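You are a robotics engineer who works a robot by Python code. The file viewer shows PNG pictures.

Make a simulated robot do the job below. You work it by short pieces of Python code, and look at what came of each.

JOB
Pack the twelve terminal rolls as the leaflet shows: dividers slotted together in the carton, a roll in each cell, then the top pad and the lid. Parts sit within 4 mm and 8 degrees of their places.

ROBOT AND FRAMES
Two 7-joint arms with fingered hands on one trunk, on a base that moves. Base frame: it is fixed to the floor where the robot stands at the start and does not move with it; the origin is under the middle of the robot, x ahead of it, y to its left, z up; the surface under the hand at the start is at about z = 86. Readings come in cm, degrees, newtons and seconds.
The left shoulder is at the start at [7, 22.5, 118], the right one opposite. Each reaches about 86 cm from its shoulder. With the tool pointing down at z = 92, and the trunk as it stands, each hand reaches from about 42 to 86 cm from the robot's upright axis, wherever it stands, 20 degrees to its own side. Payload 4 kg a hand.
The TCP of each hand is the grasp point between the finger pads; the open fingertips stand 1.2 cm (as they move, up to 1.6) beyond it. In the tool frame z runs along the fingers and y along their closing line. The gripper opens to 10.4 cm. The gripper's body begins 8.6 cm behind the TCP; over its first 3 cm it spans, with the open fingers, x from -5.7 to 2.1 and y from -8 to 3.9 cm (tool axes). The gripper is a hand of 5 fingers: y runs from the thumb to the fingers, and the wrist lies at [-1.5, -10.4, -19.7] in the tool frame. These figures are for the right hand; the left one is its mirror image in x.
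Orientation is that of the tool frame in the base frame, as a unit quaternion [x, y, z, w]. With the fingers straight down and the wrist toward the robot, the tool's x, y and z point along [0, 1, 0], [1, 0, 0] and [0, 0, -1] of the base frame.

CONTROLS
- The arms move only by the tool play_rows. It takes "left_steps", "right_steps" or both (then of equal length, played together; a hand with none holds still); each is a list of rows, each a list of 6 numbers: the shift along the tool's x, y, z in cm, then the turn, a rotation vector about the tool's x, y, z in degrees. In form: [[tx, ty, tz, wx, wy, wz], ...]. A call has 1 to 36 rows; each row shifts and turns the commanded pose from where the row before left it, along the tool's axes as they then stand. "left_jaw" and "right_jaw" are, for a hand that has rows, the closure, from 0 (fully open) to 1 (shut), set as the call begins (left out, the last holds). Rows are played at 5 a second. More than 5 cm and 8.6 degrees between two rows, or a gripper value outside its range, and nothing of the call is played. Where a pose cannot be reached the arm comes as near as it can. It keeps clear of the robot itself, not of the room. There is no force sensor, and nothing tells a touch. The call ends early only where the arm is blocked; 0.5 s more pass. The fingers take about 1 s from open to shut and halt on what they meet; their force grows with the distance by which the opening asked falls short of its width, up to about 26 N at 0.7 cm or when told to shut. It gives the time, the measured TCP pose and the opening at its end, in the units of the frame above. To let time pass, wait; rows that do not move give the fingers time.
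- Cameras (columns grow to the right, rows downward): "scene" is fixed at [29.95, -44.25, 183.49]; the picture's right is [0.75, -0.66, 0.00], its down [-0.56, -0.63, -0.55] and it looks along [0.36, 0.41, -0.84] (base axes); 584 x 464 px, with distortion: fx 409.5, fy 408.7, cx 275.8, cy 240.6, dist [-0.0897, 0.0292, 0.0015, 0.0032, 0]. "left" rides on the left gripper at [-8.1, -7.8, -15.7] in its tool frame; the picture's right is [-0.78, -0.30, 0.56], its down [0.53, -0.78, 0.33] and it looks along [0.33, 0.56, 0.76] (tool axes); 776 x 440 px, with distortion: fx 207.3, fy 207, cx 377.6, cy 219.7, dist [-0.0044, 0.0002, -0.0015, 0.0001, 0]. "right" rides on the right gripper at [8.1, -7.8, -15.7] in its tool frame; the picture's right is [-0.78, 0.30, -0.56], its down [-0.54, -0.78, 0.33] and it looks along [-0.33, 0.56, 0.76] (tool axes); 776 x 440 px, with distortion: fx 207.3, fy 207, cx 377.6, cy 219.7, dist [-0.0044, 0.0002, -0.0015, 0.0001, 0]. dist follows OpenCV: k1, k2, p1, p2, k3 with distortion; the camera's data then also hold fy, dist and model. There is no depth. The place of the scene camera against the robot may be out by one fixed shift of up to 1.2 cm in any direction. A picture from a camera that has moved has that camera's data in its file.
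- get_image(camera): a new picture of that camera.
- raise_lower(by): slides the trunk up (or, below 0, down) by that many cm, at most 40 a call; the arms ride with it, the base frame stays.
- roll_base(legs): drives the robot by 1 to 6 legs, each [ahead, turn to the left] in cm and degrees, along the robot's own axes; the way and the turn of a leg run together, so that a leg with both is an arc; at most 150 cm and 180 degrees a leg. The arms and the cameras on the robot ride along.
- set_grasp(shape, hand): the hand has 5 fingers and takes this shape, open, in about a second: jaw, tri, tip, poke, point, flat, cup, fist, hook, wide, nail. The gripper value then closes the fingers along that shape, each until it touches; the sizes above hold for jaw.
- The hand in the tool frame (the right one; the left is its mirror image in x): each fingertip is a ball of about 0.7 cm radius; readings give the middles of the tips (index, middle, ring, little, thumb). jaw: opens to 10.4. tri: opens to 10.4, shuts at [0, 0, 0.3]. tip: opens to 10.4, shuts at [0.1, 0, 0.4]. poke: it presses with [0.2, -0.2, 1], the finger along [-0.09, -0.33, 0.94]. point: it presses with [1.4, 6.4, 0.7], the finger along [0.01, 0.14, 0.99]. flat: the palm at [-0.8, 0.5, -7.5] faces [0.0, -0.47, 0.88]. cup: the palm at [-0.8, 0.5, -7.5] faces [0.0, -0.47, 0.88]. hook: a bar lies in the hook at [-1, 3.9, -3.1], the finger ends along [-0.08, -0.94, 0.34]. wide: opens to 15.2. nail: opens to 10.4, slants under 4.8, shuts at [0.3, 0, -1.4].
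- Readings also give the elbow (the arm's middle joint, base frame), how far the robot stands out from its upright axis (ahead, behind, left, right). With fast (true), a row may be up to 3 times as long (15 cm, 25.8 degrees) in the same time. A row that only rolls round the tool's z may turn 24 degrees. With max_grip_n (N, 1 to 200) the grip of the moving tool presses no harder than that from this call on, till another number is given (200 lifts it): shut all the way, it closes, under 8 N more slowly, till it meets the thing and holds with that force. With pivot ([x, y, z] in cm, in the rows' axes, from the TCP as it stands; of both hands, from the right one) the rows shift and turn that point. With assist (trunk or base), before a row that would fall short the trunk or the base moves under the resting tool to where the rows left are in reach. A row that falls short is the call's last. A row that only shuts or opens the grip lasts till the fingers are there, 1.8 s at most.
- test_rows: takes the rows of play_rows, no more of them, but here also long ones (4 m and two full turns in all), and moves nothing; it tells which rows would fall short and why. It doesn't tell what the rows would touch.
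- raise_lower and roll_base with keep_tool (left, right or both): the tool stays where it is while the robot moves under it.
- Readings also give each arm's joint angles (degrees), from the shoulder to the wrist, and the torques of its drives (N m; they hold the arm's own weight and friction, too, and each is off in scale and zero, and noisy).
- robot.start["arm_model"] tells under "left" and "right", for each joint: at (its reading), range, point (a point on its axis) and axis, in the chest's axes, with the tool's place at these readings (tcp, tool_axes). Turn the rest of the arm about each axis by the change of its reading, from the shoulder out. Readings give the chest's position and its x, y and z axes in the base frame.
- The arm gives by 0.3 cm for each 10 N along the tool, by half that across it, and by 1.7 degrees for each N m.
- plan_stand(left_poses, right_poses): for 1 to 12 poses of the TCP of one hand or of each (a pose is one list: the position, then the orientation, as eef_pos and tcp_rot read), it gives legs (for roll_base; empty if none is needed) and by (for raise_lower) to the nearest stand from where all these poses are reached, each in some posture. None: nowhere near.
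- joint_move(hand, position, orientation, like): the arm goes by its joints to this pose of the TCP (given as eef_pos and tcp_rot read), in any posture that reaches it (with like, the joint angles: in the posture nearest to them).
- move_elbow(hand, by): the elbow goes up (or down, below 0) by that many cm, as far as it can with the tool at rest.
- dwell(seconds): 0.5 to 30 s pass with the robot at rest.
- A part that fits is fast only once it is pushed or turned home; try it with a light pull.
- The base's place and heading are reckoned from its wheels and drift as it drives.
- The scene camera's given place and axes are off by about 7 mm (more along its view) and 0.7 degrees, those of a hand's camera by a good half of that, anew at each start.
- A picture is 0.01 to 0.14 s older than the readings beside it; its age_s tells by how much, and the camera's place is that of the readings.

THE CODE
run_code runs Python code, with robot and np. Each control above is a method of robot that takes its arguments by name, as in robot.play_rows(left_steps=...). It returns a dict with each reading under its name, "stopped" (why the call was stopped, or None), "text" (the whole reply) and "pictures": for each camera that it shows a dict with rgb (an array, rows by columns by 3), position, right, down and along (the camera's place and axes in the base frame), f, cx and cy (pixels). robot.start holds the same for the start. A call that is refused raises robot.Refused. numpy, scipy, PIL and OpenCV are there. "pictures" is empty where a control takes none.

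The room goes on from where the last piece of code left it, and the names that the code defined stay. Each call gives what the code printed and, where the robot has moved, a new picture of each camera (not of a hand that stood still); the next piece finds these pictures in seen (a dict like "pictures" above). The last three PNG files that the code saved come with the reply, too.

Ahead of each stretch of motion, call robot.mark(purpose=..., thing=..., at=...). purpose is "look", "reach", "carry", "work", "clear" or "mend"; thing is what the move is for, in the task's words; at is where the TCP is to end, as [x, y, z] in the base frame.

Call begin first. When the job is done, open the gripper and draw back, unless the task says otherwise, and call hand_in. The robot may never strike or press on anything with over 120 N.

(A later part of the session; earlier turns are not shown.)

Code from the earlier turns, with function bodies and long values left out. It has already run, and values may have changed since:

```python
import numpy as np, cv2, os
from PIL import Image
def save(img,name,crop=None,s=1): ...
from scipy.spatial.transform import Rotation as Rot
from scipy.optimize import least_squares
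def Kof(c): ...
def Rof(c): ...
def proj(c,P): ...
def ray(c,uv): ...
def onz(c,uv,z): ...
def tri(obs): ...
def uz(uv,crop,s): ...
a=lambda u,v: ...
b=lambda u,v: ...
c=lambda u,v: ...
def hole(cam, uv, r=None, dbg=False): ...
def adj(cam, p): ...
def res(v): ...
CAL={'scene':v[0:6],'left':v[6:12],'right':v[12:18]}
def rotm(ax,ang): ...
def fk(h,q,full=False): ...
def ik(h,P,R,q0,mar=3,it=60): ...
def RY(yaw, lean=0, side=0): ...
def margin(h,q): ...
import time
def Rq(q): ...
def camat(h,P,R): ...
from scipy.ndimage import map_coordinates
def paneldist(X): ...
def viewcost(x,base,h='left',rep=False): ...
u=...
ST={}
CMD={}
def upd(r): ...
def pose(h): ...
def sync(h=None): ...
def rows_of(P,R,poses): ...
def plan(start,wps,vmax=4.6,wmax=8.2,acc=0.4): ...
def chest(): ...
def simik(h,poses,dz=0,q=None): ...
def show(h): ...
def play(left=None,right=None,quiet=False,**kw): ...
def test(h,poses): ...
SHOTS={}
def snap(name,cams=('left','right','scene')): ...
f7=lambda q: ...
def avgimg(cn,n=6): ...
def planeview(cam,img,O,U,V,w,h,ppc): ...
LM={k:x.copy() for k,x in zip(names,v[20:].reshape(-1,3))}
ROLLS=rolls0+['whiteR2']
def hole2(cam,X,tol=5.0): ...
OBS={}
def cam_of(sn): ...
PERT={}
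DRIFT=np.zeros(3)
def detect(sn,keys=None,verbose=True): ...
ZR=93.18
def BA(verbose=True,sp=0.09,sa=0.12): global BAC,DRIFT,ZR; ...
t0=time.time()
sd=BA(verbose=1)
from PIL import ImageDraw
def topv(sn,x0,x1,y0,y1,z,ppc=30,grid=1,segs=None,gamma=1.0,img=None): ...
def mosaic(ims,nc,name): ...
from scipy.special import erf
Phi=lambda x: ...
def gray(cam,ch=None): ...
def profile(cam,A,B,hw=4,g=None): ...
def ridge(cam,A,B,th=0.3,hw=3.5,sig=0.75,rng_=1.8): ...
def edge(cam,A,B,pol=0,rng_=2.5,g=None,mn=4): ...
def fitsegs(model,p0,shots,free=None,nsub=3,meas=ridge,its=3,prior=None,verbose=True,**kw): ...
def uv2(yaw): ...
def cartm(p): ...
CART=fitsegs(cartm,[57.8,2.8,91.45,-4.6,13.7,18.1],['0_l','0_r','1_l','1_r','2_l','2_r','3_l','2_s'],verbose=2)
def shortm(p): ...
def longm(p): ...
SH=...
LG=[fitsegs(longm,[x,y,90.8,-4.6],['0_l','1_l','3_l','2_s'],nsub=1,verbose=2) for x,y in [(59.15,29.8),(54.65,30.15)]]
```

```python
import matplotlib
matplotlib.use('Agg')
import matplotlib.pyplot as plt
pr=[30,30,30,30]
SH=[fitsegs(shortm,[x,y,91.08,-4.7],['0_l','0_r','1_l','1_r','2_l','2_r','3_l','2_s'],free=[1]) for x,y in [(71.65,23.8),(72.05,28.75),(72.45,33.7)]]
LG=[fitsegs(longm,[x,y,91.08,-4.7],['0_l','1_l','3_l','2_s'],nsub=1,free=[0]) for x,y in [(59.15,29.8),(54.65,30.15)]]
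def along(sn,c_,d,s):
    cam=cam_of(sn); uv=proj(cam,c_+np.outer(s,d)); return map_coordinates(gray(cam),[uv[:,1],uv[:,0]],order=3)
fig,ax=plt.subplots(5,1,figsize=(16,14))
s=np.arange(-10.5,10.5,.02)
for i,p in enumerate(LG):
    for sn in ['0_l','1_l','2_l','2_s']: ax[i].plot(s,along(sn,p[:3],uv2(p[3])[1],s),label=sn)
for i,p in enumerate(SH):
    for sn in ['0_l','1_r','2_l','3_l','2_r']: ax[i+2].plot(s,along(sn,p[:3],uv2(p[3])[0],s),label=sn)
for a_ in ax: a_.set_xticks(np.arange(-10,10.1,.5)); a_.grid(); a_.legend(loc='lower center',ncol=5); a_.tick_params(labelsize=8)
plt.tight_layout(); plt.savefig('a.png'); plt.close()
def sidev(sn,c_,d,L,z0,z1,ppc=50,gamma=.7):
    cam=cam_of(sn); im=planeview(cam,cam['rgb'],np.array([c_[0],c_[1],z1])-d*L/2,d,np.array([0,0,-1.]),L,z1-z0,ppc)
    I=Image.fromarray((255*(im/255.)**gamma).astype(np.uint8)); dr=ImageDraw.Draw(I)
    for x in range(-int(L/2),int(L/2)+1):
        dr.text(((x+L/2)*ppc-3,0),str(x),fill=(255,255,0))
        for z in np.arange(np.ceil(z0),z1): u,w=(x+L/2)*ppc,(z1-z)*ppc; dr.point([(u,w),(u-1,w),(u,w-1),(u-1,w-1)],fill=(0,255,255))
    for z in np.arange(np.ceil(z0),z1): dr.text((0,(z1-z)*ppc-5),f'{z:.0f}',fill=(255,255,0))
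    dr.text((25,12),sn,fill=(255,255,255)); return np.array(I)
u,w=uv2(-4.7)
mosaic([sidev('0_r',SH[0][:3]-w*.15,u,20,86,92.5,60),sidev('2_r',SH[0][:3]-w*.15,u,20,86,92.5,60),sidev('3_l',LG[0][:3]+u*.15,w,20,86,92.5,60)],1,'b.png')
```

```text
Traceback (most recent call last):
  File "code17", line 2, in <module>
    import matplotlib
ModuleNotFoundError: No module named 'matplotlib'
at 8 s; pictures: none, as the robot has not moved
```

```python
SH=[fitsegs(shortm,[x,y,91.08,-4.7],['0_l','0_r','1_l','1_r','2_l','2_r','3_l','2_s'],free=[1]) for x,y in [(71.65,23.8),(72.05,28.75),(72.45,33.7)]]
LG=[fitsegs(longm,[x,y,91.08,-4.7],['0_l','1_l','3_l','2_s'],nsub=1,free=[0]) for x,y in [(59.15,29.8),(54.65,30.15)]]
def along(sn,c_,d,s):
    cam=cam_of(sn); uv=proj(cam,c_+np.outer(s,d)); return map_coordinates(gray(cam),[uv[:,1],uv[:,0]],order=3)
def plot(s,curves,W=1600,H=240,step=.5):
    I=Image.new('RGB',(W,H),'white'); d=ImageDraw.Draw(I); X=lambda x:(x-s[0])/(s[-1]-s[0])*W
    for x in np.arange(np.ceil(s[0]/step)*step,s[-1],step): d.line([(X(x),0),(X(x),H)],fill=(215,215,215)); d.text((X(x)-8,H-12),f'{x:g}',fill=0)
    for i,(n,y) in enumerate(curves):
        col=['red','green','blue','orange','purple','black'][i%6]; d.line(list(zip(X(s),H-y/255*H)),fill=col); d.text((5,12*i),n,fill=col)
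    return np.array(I)
s=np.arange(-10.5,10.5,.02)
ims=[plot(s,[(sn,along(sn,p[:3],uv2(p[3])[1],s)) for sn in ['0_l','1_l','2_l','2_s']]) for p in LG]
ims+=[plot(s,[(sn,along(sn,p[:3],uv2(p[3])[0],s)) for sn in ['0_l','1_r','2_l','3_l','2_r']]) for p in SH]
mosaic(ims,1,'a.png')
def sidev(sn,c_,d,L,z0,z1,ppc=50,gamma=.7):
    cam=cam_of(sn); im=planeview(cam,cam['rgb'],np.array([c_[0],c_[1],z1])-d*L/2,d,np.array([0,0,-1.]),L,z1-z0,ppc)
    I=Image.fromarray((255*(im/255.)**gamma).astype(np.uint8)); dr=ImageDraw.Draw(I)
    for x in range(-int(L/2),int(L/2)+1):
        dr.text(((x+L/2)*ppc-3,0),str(x),fill=(255,255,0))
        for z in np.arange(np.ceil(z0),z1): u,w=(x+L/2)*ppc,(z1-z)*ppc; dr.point([(u,w),(u-1,w),(u,w-1),(u-1,w-1)],fill=(0,255,255))
    for z in np.arange(np.ceil(z0),z1): dr.text((0,(z1-z)*ppc-5),f'{z:.0f}',fill=(255,255,0))
    dr.text((25,12),sn,fill=(255,255,255)); return np.array(I)
u,w=uv2(-4.7)
mosaic([sidev('0_r',SH[0][:3]-w*.15,u,20,86,92.5,60),sidev('2_r',SH[0][:3]-w*.15,u,20,86,92.5,60),sidev('3_l',LG[0][:3]+u*.15,w,20,86,92.5,60)],1,'b.png')
```

```text
p [71.65 23.75 91.08 -4.7 ] sd [0.01] n 24 med|r| 0.05
p [72.05 28.71 91.08 -4.7 ] sd [0.01] n 21 med|r| 0.04
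p [72.45 33.66 91.08 -4.7 ] sd [0.01] n 19 med|r| 0.05
p [59.08 29.8  91.08 -4.7 ] sd [0.02] n 15 med|r| 0.14
p [54.63 30.15 91.08 -4.7 ] sd [0.02] n 14 med|r| 0.15
at 8 s; pictures: a.png, b.png
```

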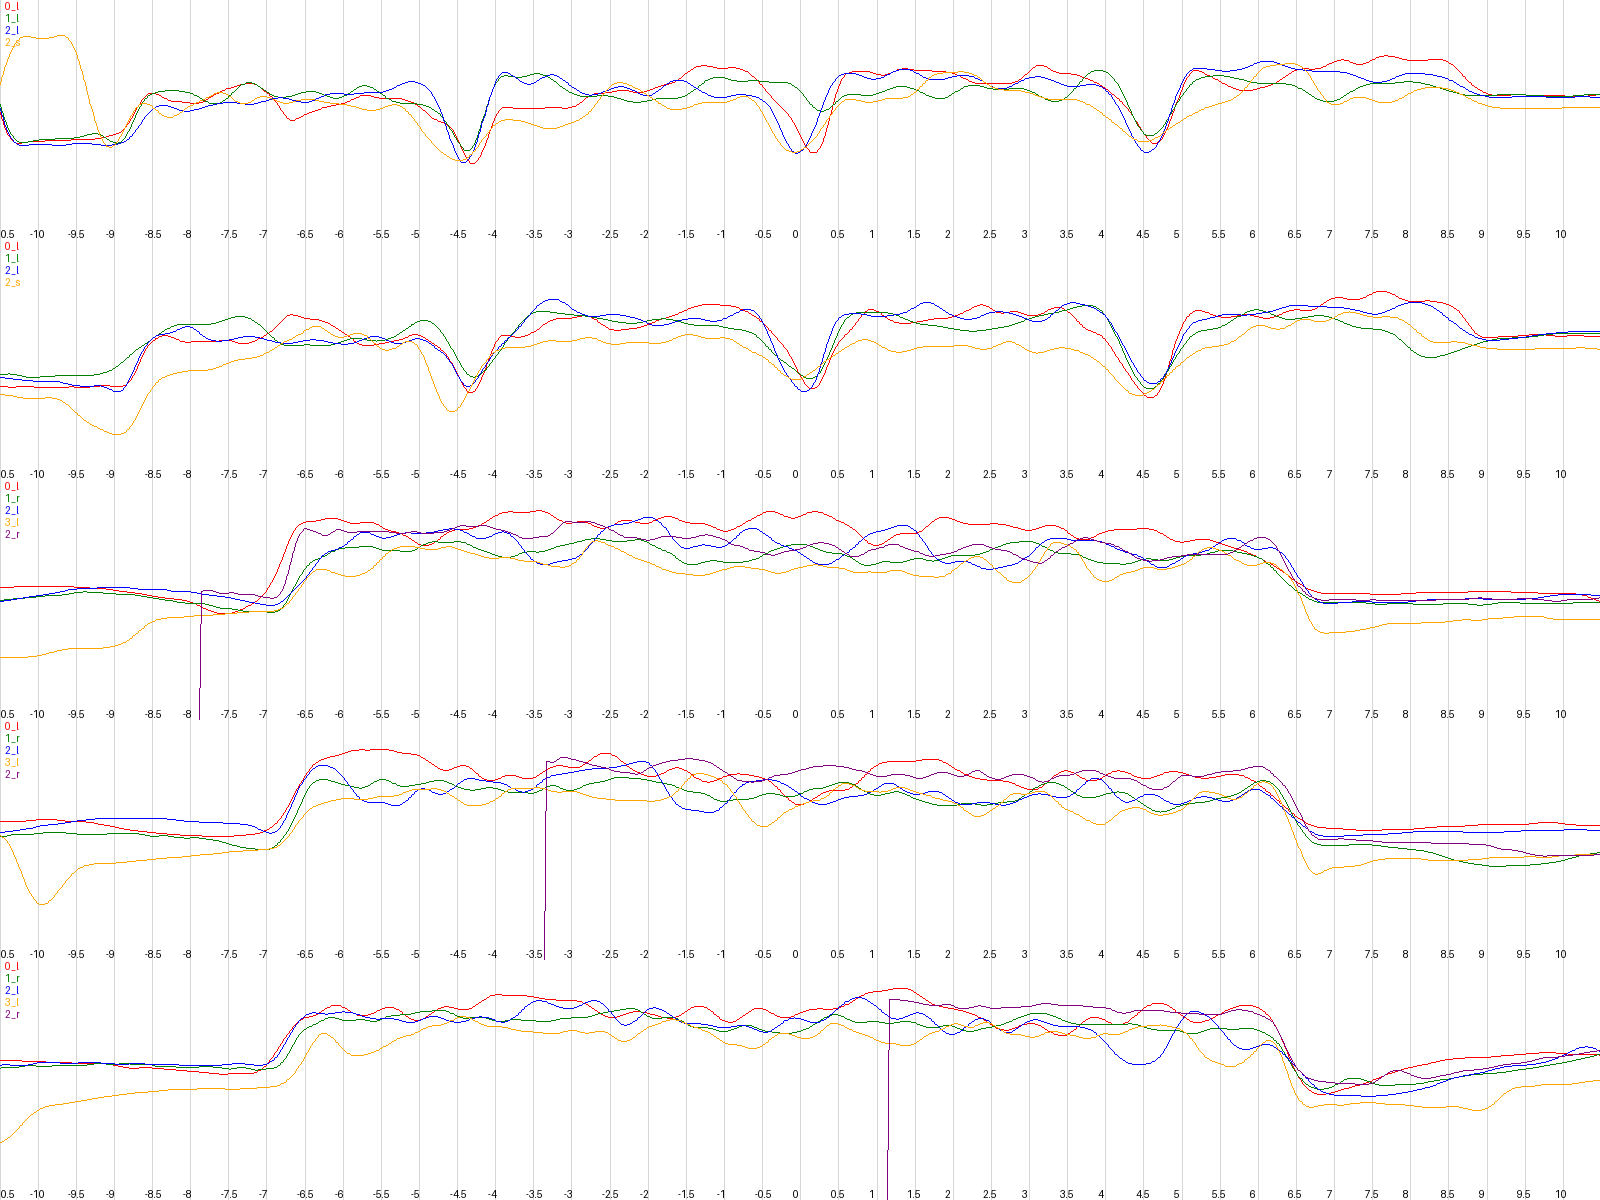

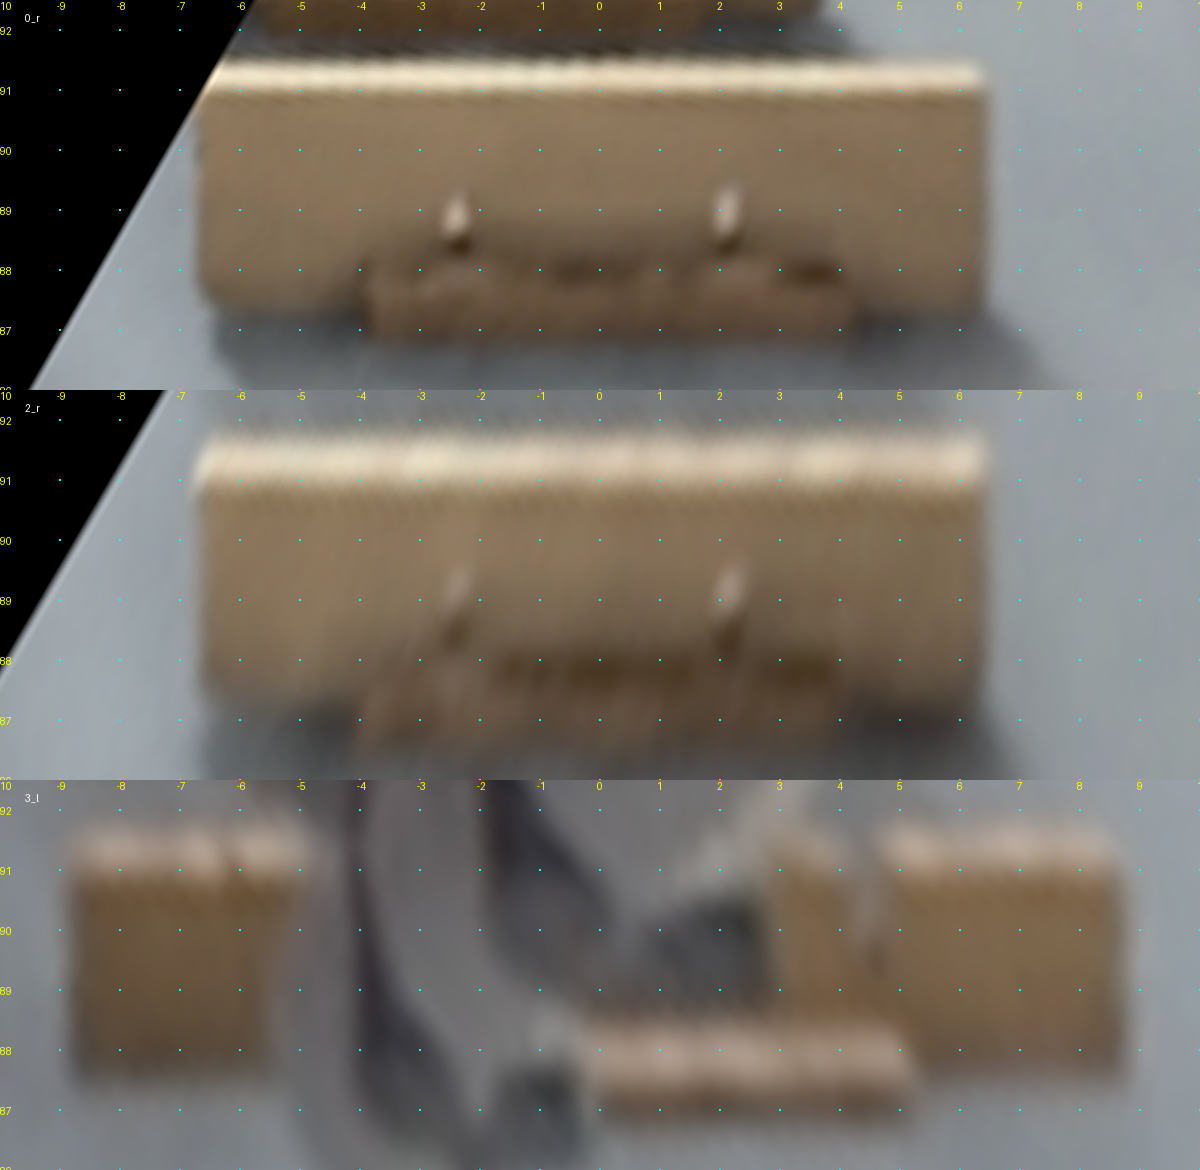

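```python
for p in SH: p[:3]+=uv2(p[3])[0]*(-0.12)
LG[0][:3]+=uv2(-4.7)[1]*0.02; LG[1][:3]+=uv2(-4.7)[1]*0.02
u,w=uv2(-4.7)
Pg=LG[0][:3]+w*1.9; Pg[2]=90.4
Rg=RY(-4.7)
hov=Pg+[0,0,15]
tr=plan(CMD['left'],[(hov,Rg)]); print(len(tr),simik('left',tr),test('left',tr))
robot.mark(purpose='reach',thing='long divider',at=[float(x) for x in Pg])
r=upd(robot.set_grasp(shape='tri',hand='left')); print(ST['left_fingertips'],ST['left_gripper_width'])
r=play(left=tr,left_jaw=0.78); print(ST['left_fingertips'])
snap('4',('left',))
def trunk(by):
    r=upd(robot.raise_lower(by=by))
    for h in CMD: CMD[h]=(CMD[h][0]+[0,0,by],CMD[h][1])
    if r['stopped']: print('STOPPED',r['stopped'])
    show('left');show('right')
trunk(-8)
snap('5')
```

```text
14 (array([ 62.77,  76.67, -92.85, 120.67,  33.1 , -45.75,  63.74]), np.float64(0.02), np.float64(8.1)) every row is in reach
left fingertips at the last pose, as now bent (base frame): [[64.7, 30.6, 105.2], [65.0, 32.3, 105.1], [65.2, 34.0, 105.5], [65.0, 35.5, 107.4], [53.1, 32.2, 105.3]]
[[-0.8, 5.76, 0.31], [0.85, 5.86, 0.46], [2.45, -0.64, -5.14], [3.7, -0.92, -5.69], [-0.01, -5.95, 0.2]] 10.21
left t 12.6 P [ 58.99  31.62 105.6 ] dP [-0.25 -0.09  0.2 ] dR [-0.17 -0.16 -0.33] w 2.19 q [59.4, 76.8, -90.2, 120.4, 32.0, -45.1, 63.6] cz 142.23
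[[-0.82, 1.9, 0.39], [0.87, 1.96, 0.41], [2.5, -0.79, -5.55], [3.69, -0.83, -6.2], [-0.03, -1.85, 0.28]]
left t 14.2 P [58.97 31.79 97.54] dP [-0.27  0.08  0.14] dR [-0.17 -0.16 -0.24] w 2.19 q [60.0, 76.8, -90.7, 120.5, 32.2, -45.2, 63.7] cz 134.14
right t 14.2 P [ 69.37 -26.36 135.87] dP [-0.45 -0.02  0.21] dR [-0.   -0.16  0.  ] w 10.37 q [93.7, 48.8, -54.8, 98.4, -110.0, 101.3, -139.1] cz 134.14
at 14 s; pictures: scene, right, left
```

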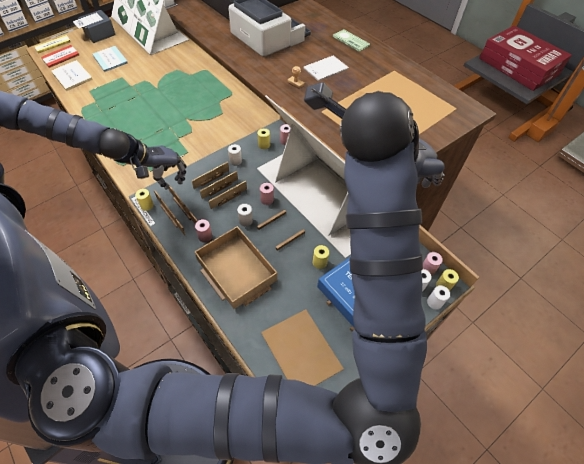

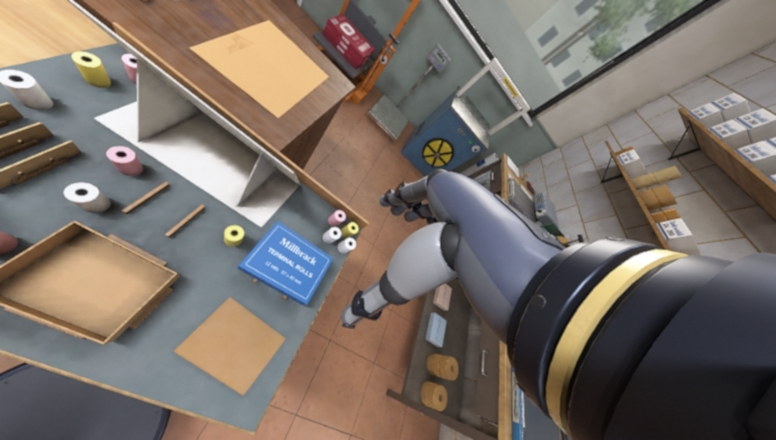

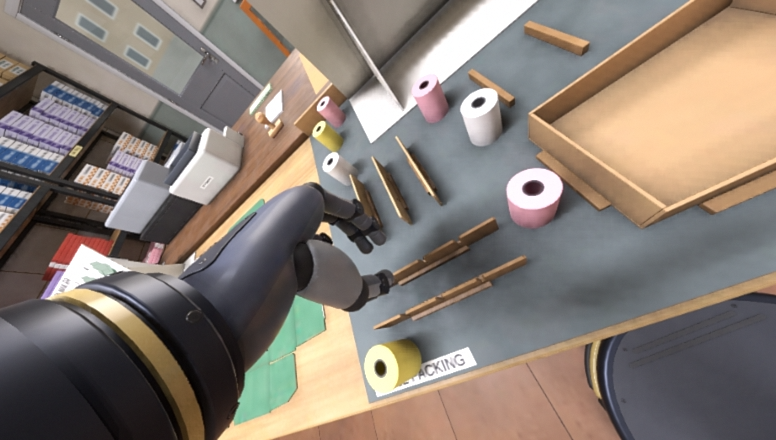

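```python
def detect(sn,keys=None,verbose=True,skip=()):
    cam=cam_of(sn); o=[]
    for k in keys or ROLLS:
        if k in skip or k in GONE: continue
        h=hole2(cam,LM[k])
        if h is not None and 0.55<h[2]<0.78 and h[1]>0.94:
            OBS[(sn,k)]=(h[0],0.08); o.append(f"{k}{(h[3]-LM[k])[:2]}")
    if verbose: print(sn,*o)
GONE=set()
for sn in ['4_l','5_l','5_r','5_s']: detect(sn)
sd=BA(verbose=5)
def tool_est(sn):
    """tool pose from the landmark-refined camera pose"""
    c_=SHOTS[sn]; h=c_['name']; cn=adj(camat(h,np.zeros(3),np.eye(3)),CAL[h]); ce=cam_of(sn)
    R=Rof(ce).T@Rof(cn); return ce['position']-R@cn['position'],R
def dpose(A,B): return np.r_[A[0]-B[0],np.degrees(Rot.from_matrix(A[1]@B[1].T).as_rotvec())]
for sn in ['3_l','4_l','5_l','5_r']:
    c_=SHOTS[sn]; Rt=c_['tool'][1]
    print(sn,'mount from reading',(c_['position']-c_['tool'][0])@Rt, 'est-read',dpose(tool_est(sn),c_['tool']))
print('est-cmd',dpose(tool_est('5_l'),CMD['left']))
CART=fitsegs(cartm,CART,['0_l','0_r','1_l','2_l','3_l','2_s','4_l','5_l','5_r'],verbose=2)
LG=[fitsegs(longm,p,['0_l','4_l','5_l','2_s','3_l'],nsub=1,free=[0,2,3],verbose=2) for p in LG]
mosaic([sidev('5_l',p[:3]-u*.15,-w,20,86,92.5,70) for p in LG],1,'a.png')
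save(SHOTS['5_l']['rgb'],'b.png',(290,140,570,360),5)
save(SHOTS['5_s']['rgb'],'c.png',(110,120,290,260),7)
```

```text
4_l white1[0.04 0.16] pink2[-0.01  0.17] pink1[0.08 0.15] yel_near[0.1 0.1] whiteL[-0.02  0.07] yelL[-0.05  0.06] pinkL[-0.15  0.06]
5_l white1[-0.21  0.15] pink2[-0.31  0.14] pink1[-0.09  0.11] yel_near[-0.01 -0.12] whiteL[-0.32 -0.07] yelL[-0.37 -0.07] pinkL[-0.44 -0.01]
5_r white1[0.12 0.12] pink2[0.14 0.13] yel_mid[0.12 0.09] whiteL[0.16 0.16] yelL[0.17 0.12] pinkR[0.09 0.1 ] yelR[0.08 0.15] whiteR[0.12 0.14] whiteR2[0.1  0.12]
5_s white1[-0.   -0.01] pink2[0.01 0.02] pink1[0. 0.] yel_mid[0.   0.01] yel_near[-0. -0.] whiteL[0.02 0.02] yelL[-0.02 -0.01] pinkR[-0.    0.01] yelR[-0.01 -0.01] whiteR2[0.01 0.01]
cost 50.6 n 237
scene [ 0.54  0.12 -0.57  0.21 -0.01  0.07] +- [0.24 0.18 0.21 0.03 0.09 0.12]
left [ 0.09 -0.19 -0.1  -0.44  0.5   0.16] +- [0.16 0.09 0.13 0.1  0.07 0.12]
right [ 0.06  0.4  -0.18 -0.09  0.65 -0.36] +- [0.14 0.16 0.18 0.1  0.09 0.12]
drift [-0.2  -0.04 -0.08] ZR 92.85 +- 0.19
3_s 8 rms 0.03 max 0.05 
4_l 7 rms 0.03 max 0.07 [ 0.1   0.03 -0.06  0.03 -0.05 -0.04]
5_l 7 rms 0.03 max 0.08 [-0.13 -0.07 -0.05 -0.03  0.07  0.  ]
5_r 9 rms 0.05 max 0.11 [ 0.    0.08 -0.04  0.01  0.04 -0.03]
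5_s 10 rms 0.03 max 0.05 
3_l mount from reading [ -7.81  -7.82 -15.8 ] est-read [-0.15  0.04  0.13 -0.12 -0.12  0.09]
4_l mount from reading [ -8.06  -7.77 -15.7 ] est-read [-0.06 -0.01 -0.01  0.11 -0.    0.01]
5_l mount from reading [ -8.34  -7.88 -15.66] est-read [-0.03 -0.18  0.1   0.04  0.01 -0.01]
5_r mount from reading [  8.18  -7.84 -15.85] est-read [-0.11  0.07  0.16 -0.01 -0.01  0.14]
est-cmd [-0.3  -0.1   0.24 -0.12 -0.15 -0.25]
p [57.91  2.84 91.42 -4.67 13.64 18.17] sd [0.01 0.01 0.01 0.06 0.01 0.01] n 93 med|r| 0.05
  0_l [(0, 0.05), (0, 0.05), (0, 0.05), (1, 0.06), (1, 0.06), (1, 0.06), (2, -0.04), (2, 0.06), (2, 0.01), (3, 0.15), (3, 0.1), (3, 0.11)]
  0_r [(0, 0.05), (0, 0.05), (0, 0.05), (1, 0.11), (1, -0.04), (2, 0.16), (2, 0.11), (3, 0.1), (3, 0.1), (3, 0.1)]
  1_l [(0, -0.05), (0, -0.0), (0, 0.0), (1, -0.05), (1, -0.1), (1, -0.09), (2, 0.01), (2, -0.04), (2, 0.01), (3, -0.1), (3, -0.1), (3, -0.05)]
  2_l [(0, -0.05), (0, -0.1), (0, -0.1), (1, -0.1), (1, -0.1), (1, -0.04), (2, -0.09), (2, -0.04), (2, 0.01), (3, -0.1), (3, -0.05), (3, -0.05)]
  3_l [(0, -0.11), (0, -0.0), (0, -0.0), (1, -0.05), (1, -0.0), (1, -0.0), (2, -0.04), (2, 0.06), (2, 0.06), (3, 0.05), (3, 0.0), (3, 0.05)]
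  2_s [(0, 0.05), (0, 0.05), (0, 0.0), (1, -0.05), (1, -0.1), (1, -0.05), (2, -0.1), (2, 0.0), (2, 0.0), (3, 0.1), (3, 0.1), (3, 0.1)]
  4_l [(0, -0.0), (0, 0.0), (0, 0.0), (1, -0.09), (2, -0.08), (2, -0.03), (2, 0.02), (3, -0.09)]
  5_l [(0, 0.0), (0, 0.0), (2, 0.03), (2, 0.03), (2, 0.03)]
  5_r [(0, -0.1), (0, -0.1), (0, 0.15), (1, 0.3), (1, 0.35), (2, -0.09), (2, -0.14), (3, -0.35), (3, -0.3), (3, -0.25)]
p [59.11 29.82 90.95 -4.7 ] sd [0.02 0.05 0.11] n 18 med|r| 0.07
  0_l [(0, 0.09), (1, 0.1), (2, 0.1), (3, 0.06)]
  4_l [(0, -0.01), (1, -0.0), (2, 0.01), (3, 0.01)]
  5_l [(0, -0.01), (1, -0.01), (2, 0.0)]
  2_s [(0, -0.15), (1, -0.1), (2, -0.1), (3, -0.19)]
  3_l [(0, 0.06), (2, -0.63), (3, 0.07)]
p [54.64 30.17 90.96 -4.71] sd [0.01 0.07 0.08] n 18 med|r| 0.05
  0_l [(0, 0.1), (1, 0.05), (2, 0.05), (3, 0.05)]
  4_l [(0, 0.04), (1, -0.11), (2, -0.1), (3, 0.05)]
  5_l [(0, 0.04), (1, -0.05), (2, 0.05), (3, 0.05)]
  2_s [(0, -0.05), (1, -0.15), (2, -0.1), (3, -0.3)]
  3_l [(0, -0.08), (1, 1.12)]
at 14 s; pictures: a.png, b.png, c.png
```

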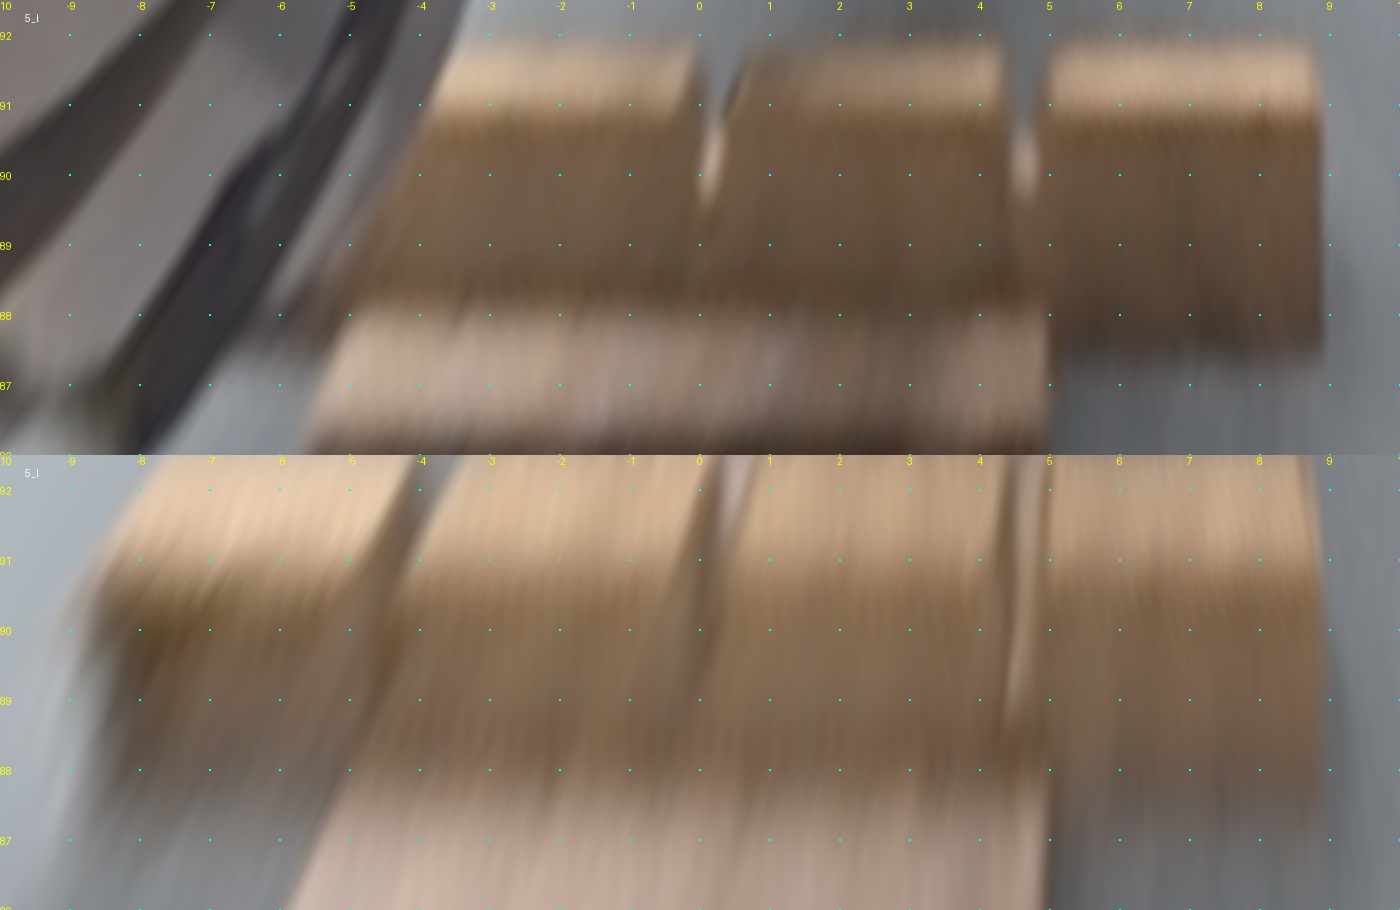

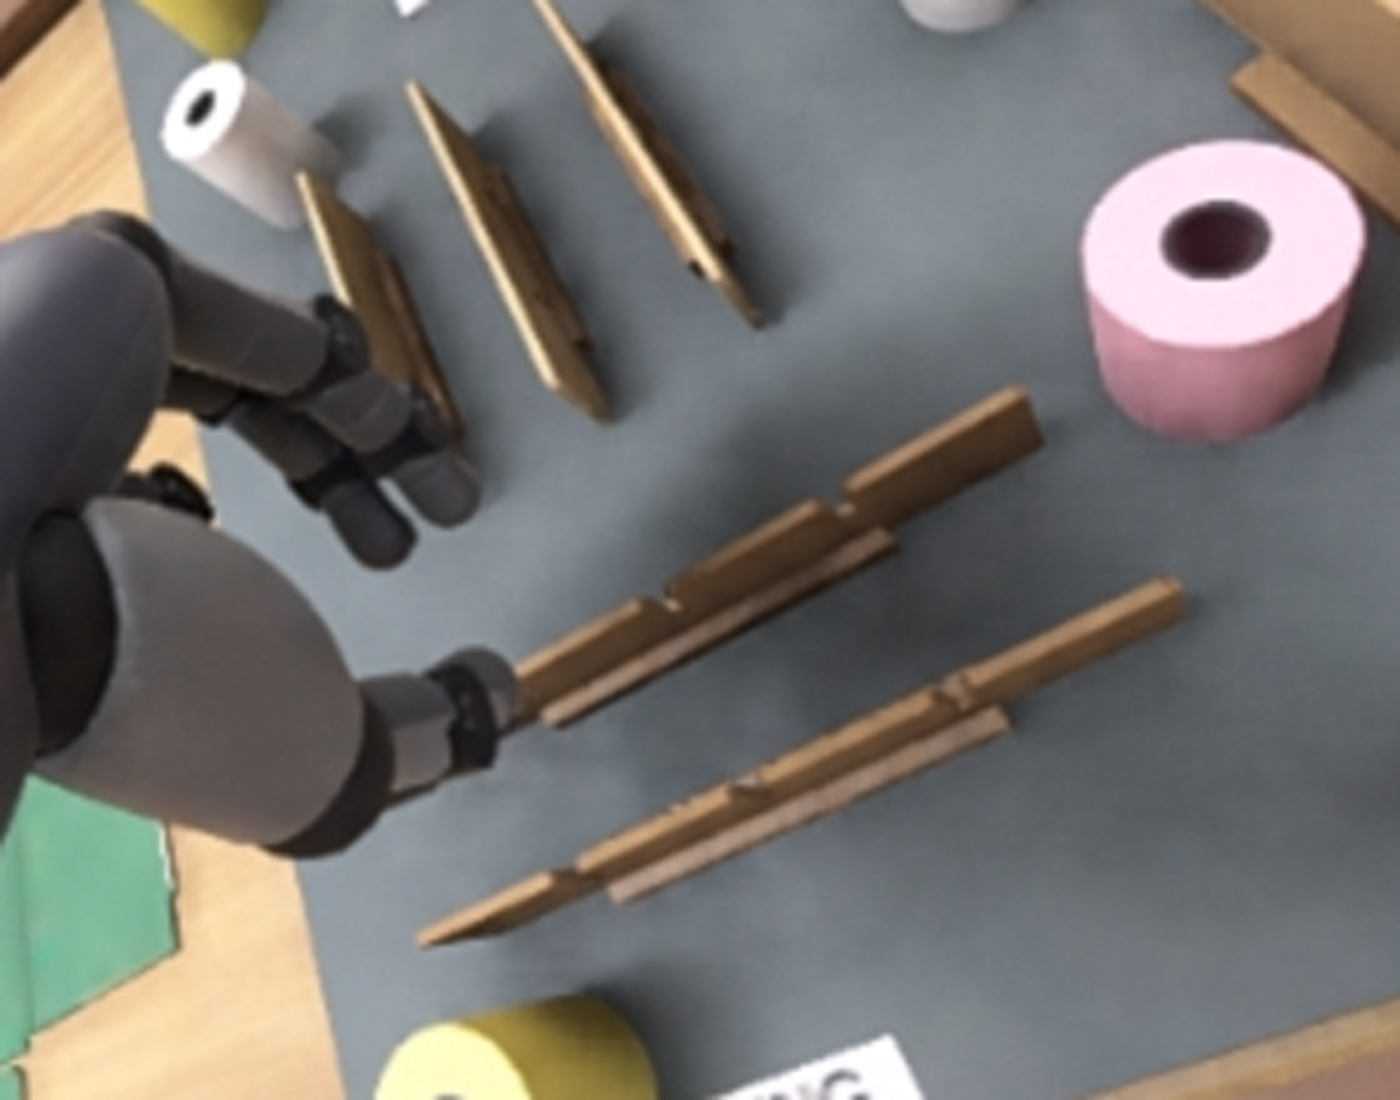

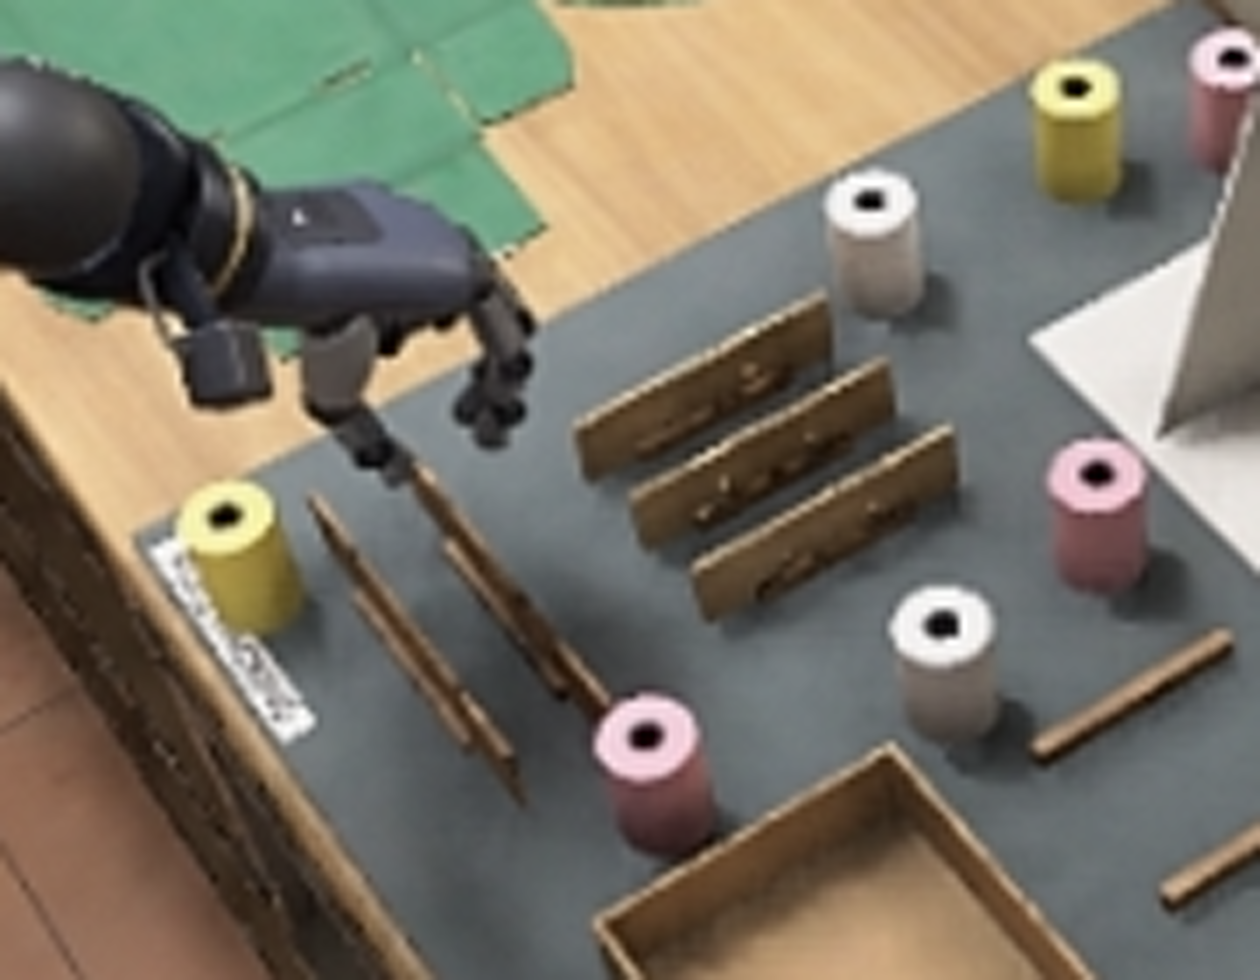

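```python
def overlay(sn,crop,s,lines=(),ptsx=(),cam=None,gamma=1.0,img=None):
    cam=cam or cam_of(sn); im=(cam['rgb'] if img is None else img)[crop[1]:crop[3],crop[0]:crop[2]]
    im=cv2.resize(im,None,fx=s,fy=s,interpolation=cv2.INTER_CUBIC)
    if gamma!=1: im=(255*(im/255.)**gamma).astype(np.uint8)
    I=Image.fromarray(im); d=ImageDraw.Draw(I); T=lambda X:[tuple(q) for q in (proj(cam,X)-crop[:2]+.5)*s-.5]
    for L in lines: 
        L=np.array(L); L=np.vstack([np.linspace(L[i],L[i+1],6 if len(L)<10 else 2) for i in range(len(L)-1)]); d.line(T(L),fill=(255,0,0))
    for X in ptsx:
        (x,y),=T([X]); d.line([(x-4,y),(x+4,y)],fill=(0,255,0)); d.line([(x,y-4),(x,y+4)],fill=(0,255,0))
    return np.array(I)
def ballring(cam,X,r):
    d=X-cam['position']; d/=np.linalg.norm(d); e1=np.cross(d,[0.1,0.2,1]); e1/=np.linalg.norm(e1); e2=np.cross(d,e1)
    return [X+r*(np.cos(t)*e1+np.sin(t)*e2) for t in np.linspace(0,2*np.pi,40)]
Pt,Rt=tool_est('5_l'); tips=Pt+np.array(ST['left_fingertips'])@Rt.T; cm=cam_of('5_l')
a1=overlay('5_l',(340,205,410,310),12,[ballring(cm,tips[i],r_) for i,r_ in [(0,.72),(1,.72),(4,.85)]],gamma=.6)
a2=overlay('5_l',(340,205,410,310),12,gamma=.6)
mosaic([a1,a2],2,'a.png')
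cm=cam_of('5_s')
Image.fromarray(overlay('5_s',(145,160,200,195),20,[ballring(cm,tips[i],r_) for i,r_ in [(0,.72),(1,.72),(4,.85)]],gamma=.6)).save('b.png')
```

```text
at 14 s; pictures: a.png, b.png
```

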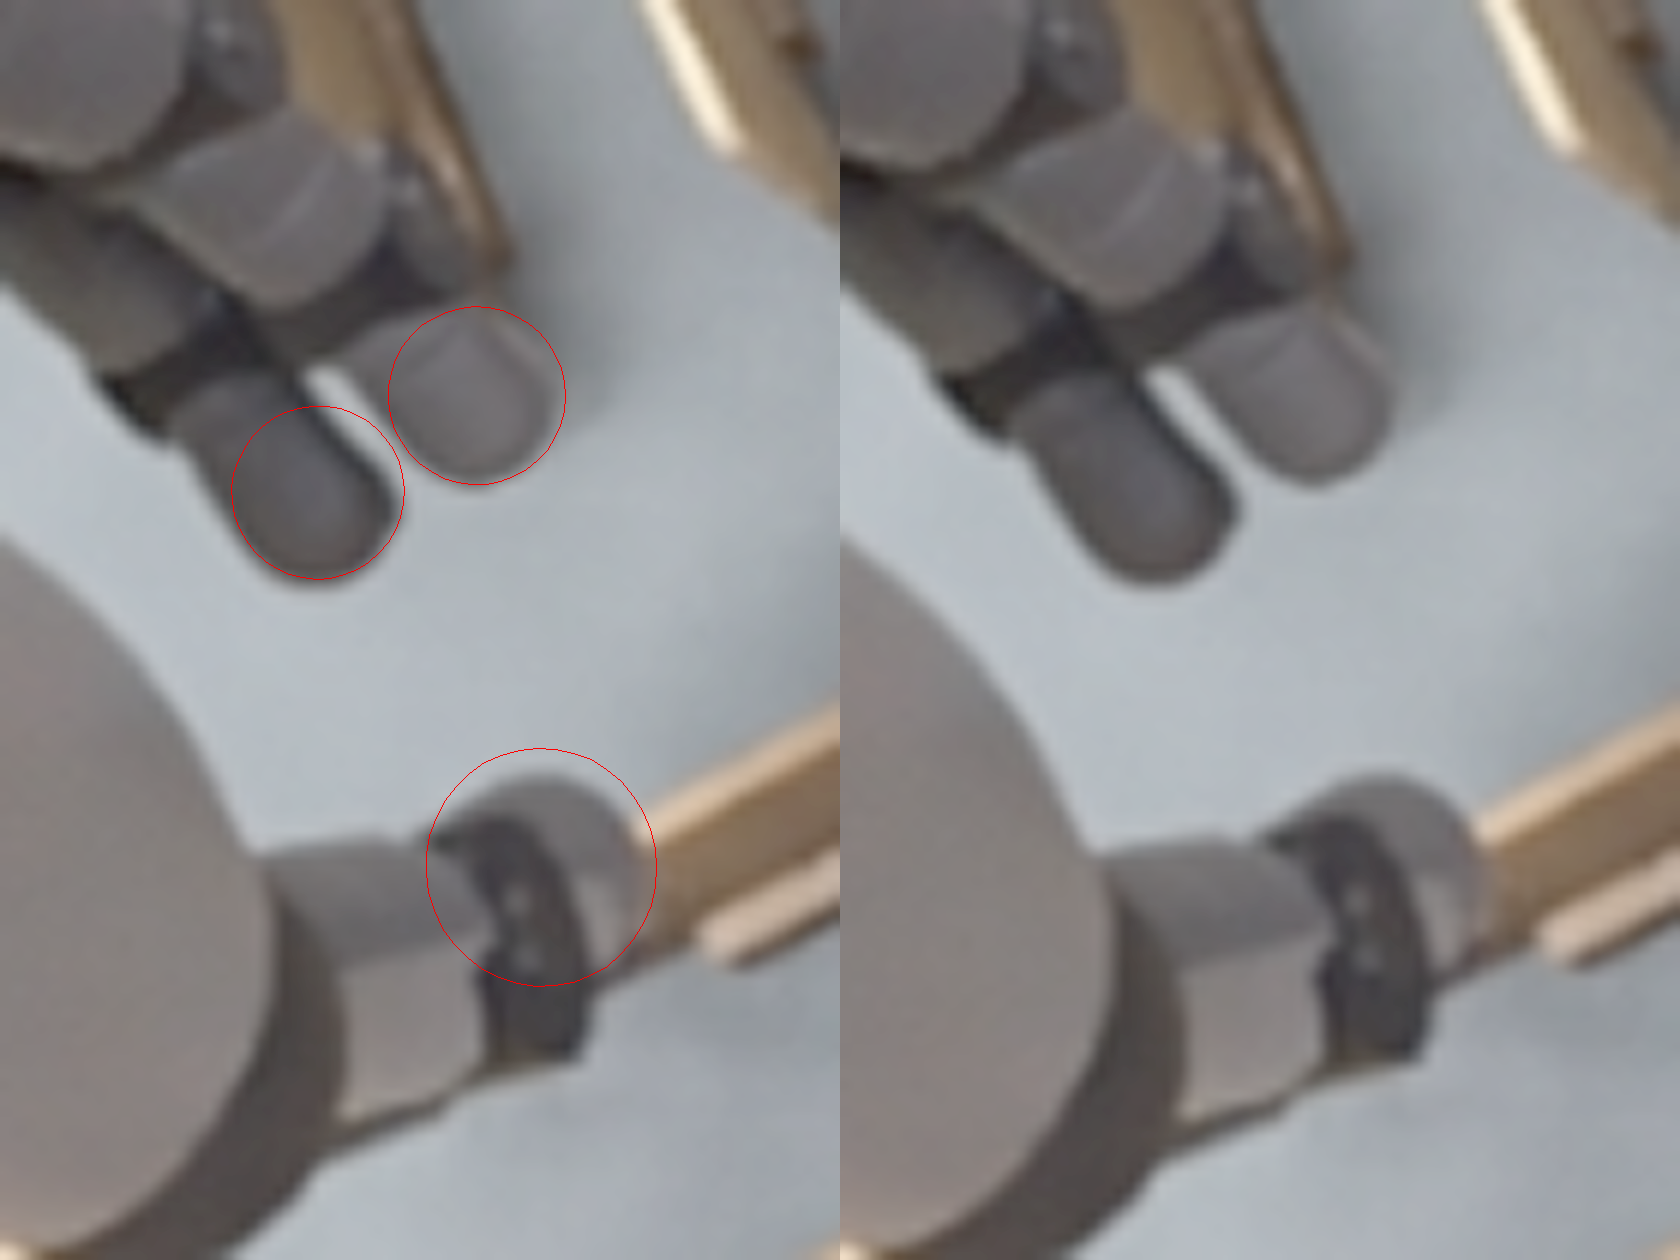

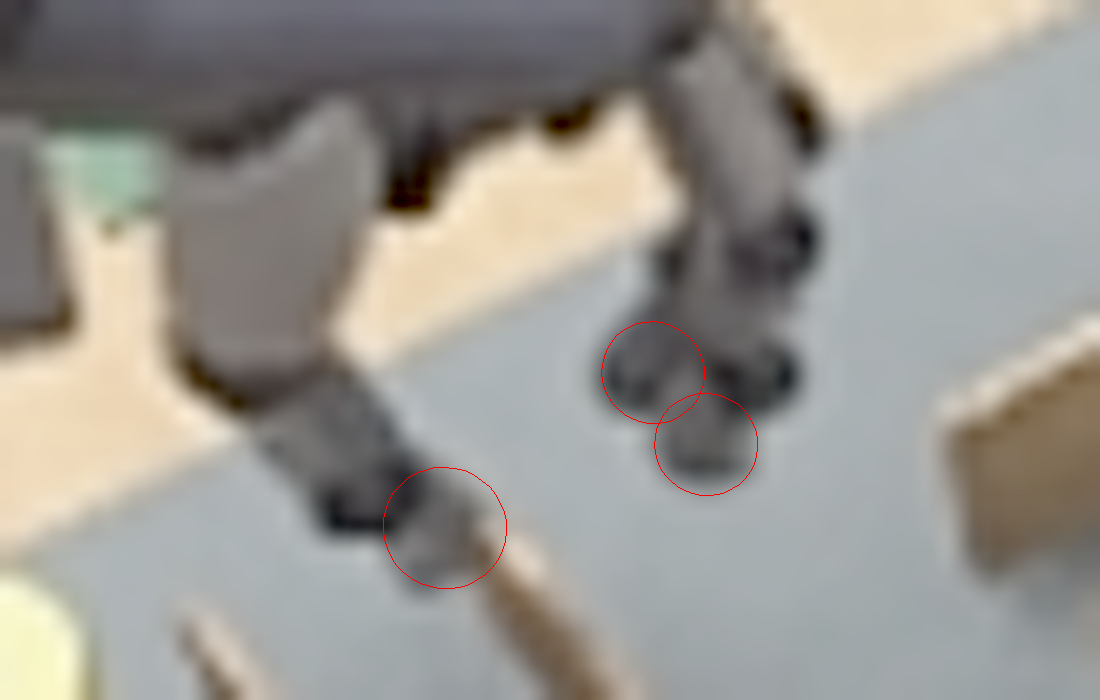

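```python
CMD['left']=tool_est('5_l')
def grip(h,jaw,n=None,rows=1):
    kw={h+'_jaw':jaw}
    if n: kw['max_grip_n']=n
    r=play(**{h:[CMD[h]]*rows},**kw); print('  tips',ST[h+'_fingertips'][0],ST[h+'_fingertips'][1],ST[h+'_fingertips'][4]); return r
YAW=-4.69; u,w=uv2(YAW)
LG[0][:3]+=-w*0.1; LG[1][:3]+=-w*0.1
Pg=LG[0][:3]+w*2.0; Pg[2]=90.35; Rg=RY(YAW)
robot.mark(purpose='reach',thing='long divider',at=[float(x) for x in Pg])
play(left=plan(CMD['left'],[(Pg+[0,0,3.5],Rg,1.5),(Pg,Rg,0,1.6)]))
snap('6',('left',))
grip('left',1.0,7)
snap('7',('left','scene'))
mosaic([overlay(s_,(320,150,560,350),4,gamma=.7) for s_ in ['6_l','7_l']],2,'a.png')
```

```text
left t 15.4 P [59.42 31.88 90.31] dP [ 0.15  0.17 -0.04] dR [-0.16  0.01  0.23] w 2.2 q [51.3, 70.5, -91.4, 111.2, 20.6, -39.7, 71.5] cz 134.14
left t 16.7 P [59.43 31.89 90.35] dP [0.16 0.18 0.  ] dR [-0.16  0.01  0.23] w 0.0 q [51.3, 70.6, -91.3, 111.3, 20.6, -39.8, 71.6] cz 134.14
  tips [-0.86, 0.66, 0.39] [0.8, 0.85, 0.39] [-0.1, -0.66, 0.28]
at 17 s; pictures: scene, left, a.png
```

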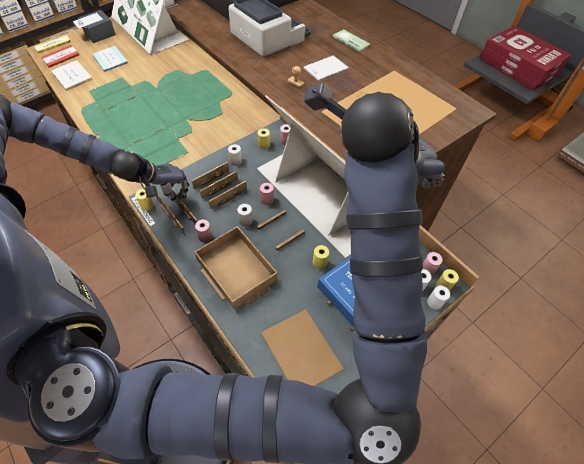

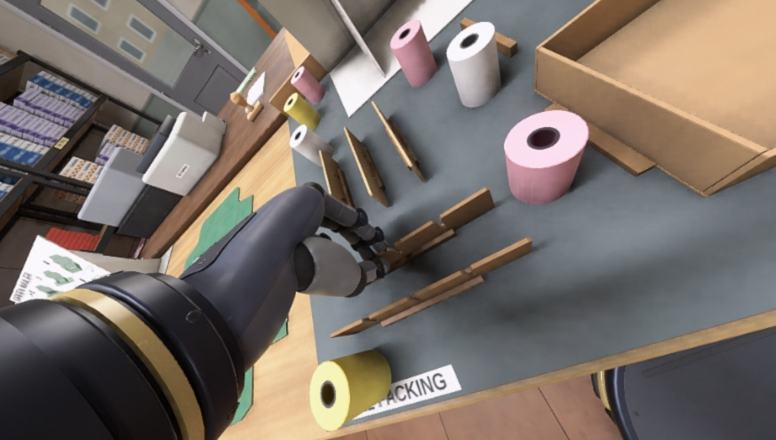

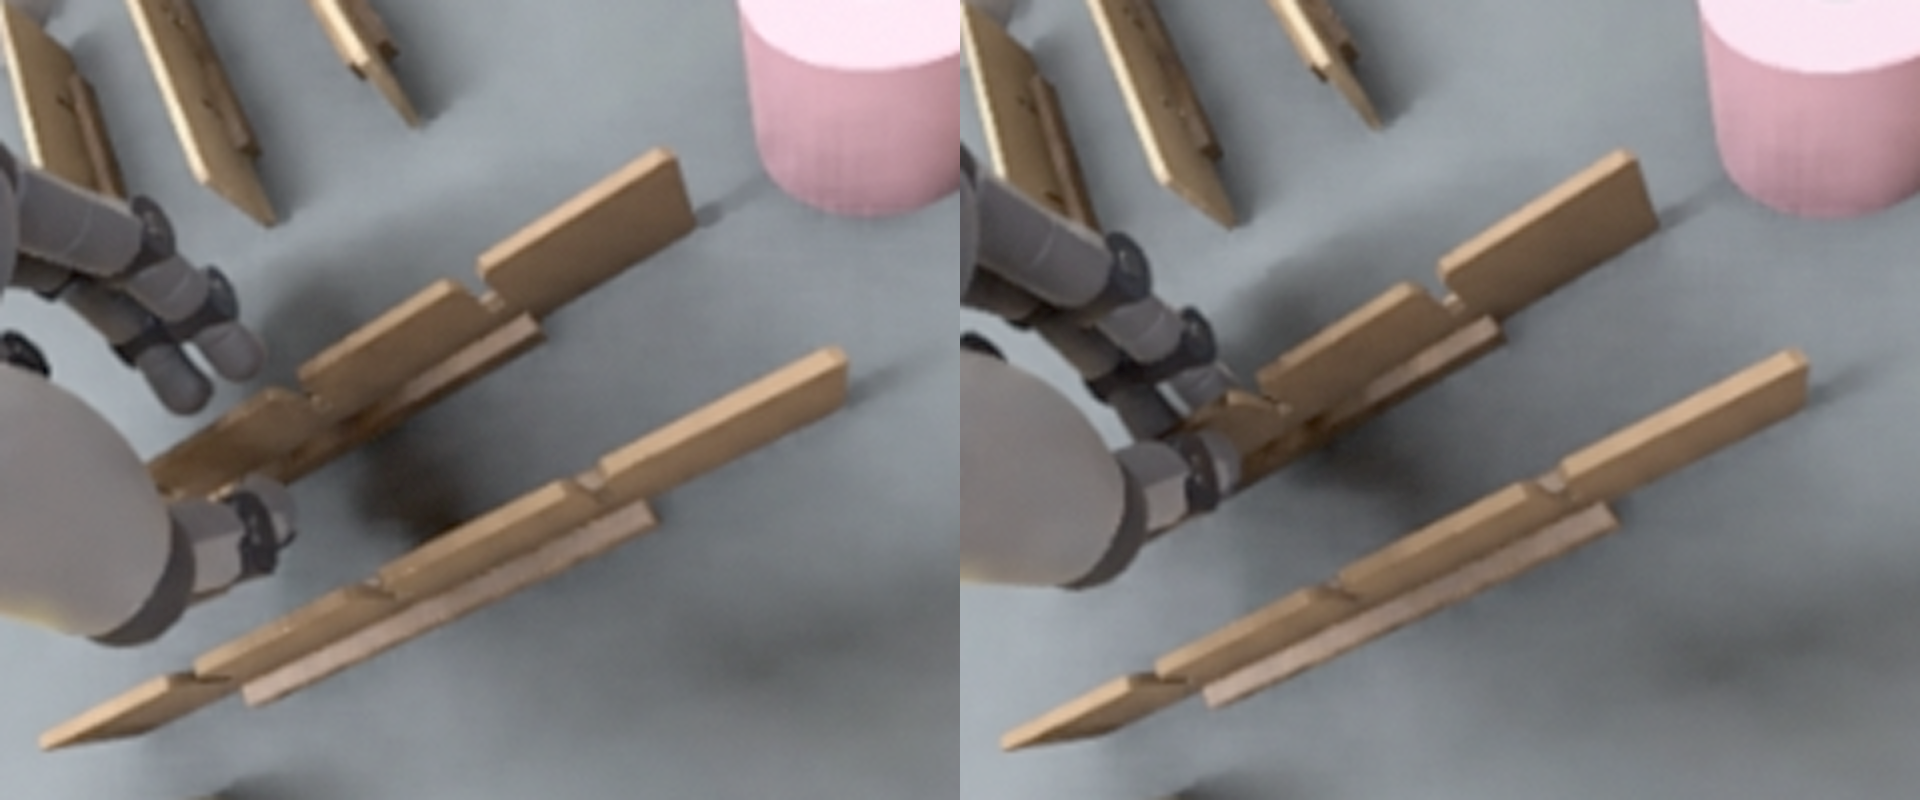

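```python
C0=np.array([CART[0],CART[1],0]); ZRIM=CART[2]
Pc=C0+u*2.25+w*2.0; Pc[2]=96.0
robot.mark(purpose='carry',thing='long divider',at=[float(Pc[0]),float(Pc[1]),90.65])
P=CMD['left'][0]
tr=plan(CMD['left'],[(P+[0,0,1.5],Rg,0,1.0),(P+[0,0,9.5],Rg,2.5,3.5),(Pc+[0,0,3.8],Rg,3),(Pc,Rg,0,2)])
print(len(tr),simik('left',tr))
play(left=tr); print(ST['left_fingertips'])
snap('8')
```

```text
12 (array([ 58.96,  30.86, -90.5 , 113.54,  22.07, -80.28,  83.98]), np.float64(0.0), np.float64(18.5))
left t 19.6 P [60.52  4.61 95.82] dP [ 0.21 -0.04 -0.18] dR [0.25 0.23 0.23] w 0.0 q [58.9, 30.3, -90.9, 112.9, 22.0, -80.4, 84.4] cz 134.24
[[-0.86, 0.66, 0.39], [0.8, 0.85, 0.39], [2.47, -0.57, -6.47], [3.68, -0.63, -6.97], [0.04, -0.65, 0.36]]
at 20 s; pictures: scene, left
```

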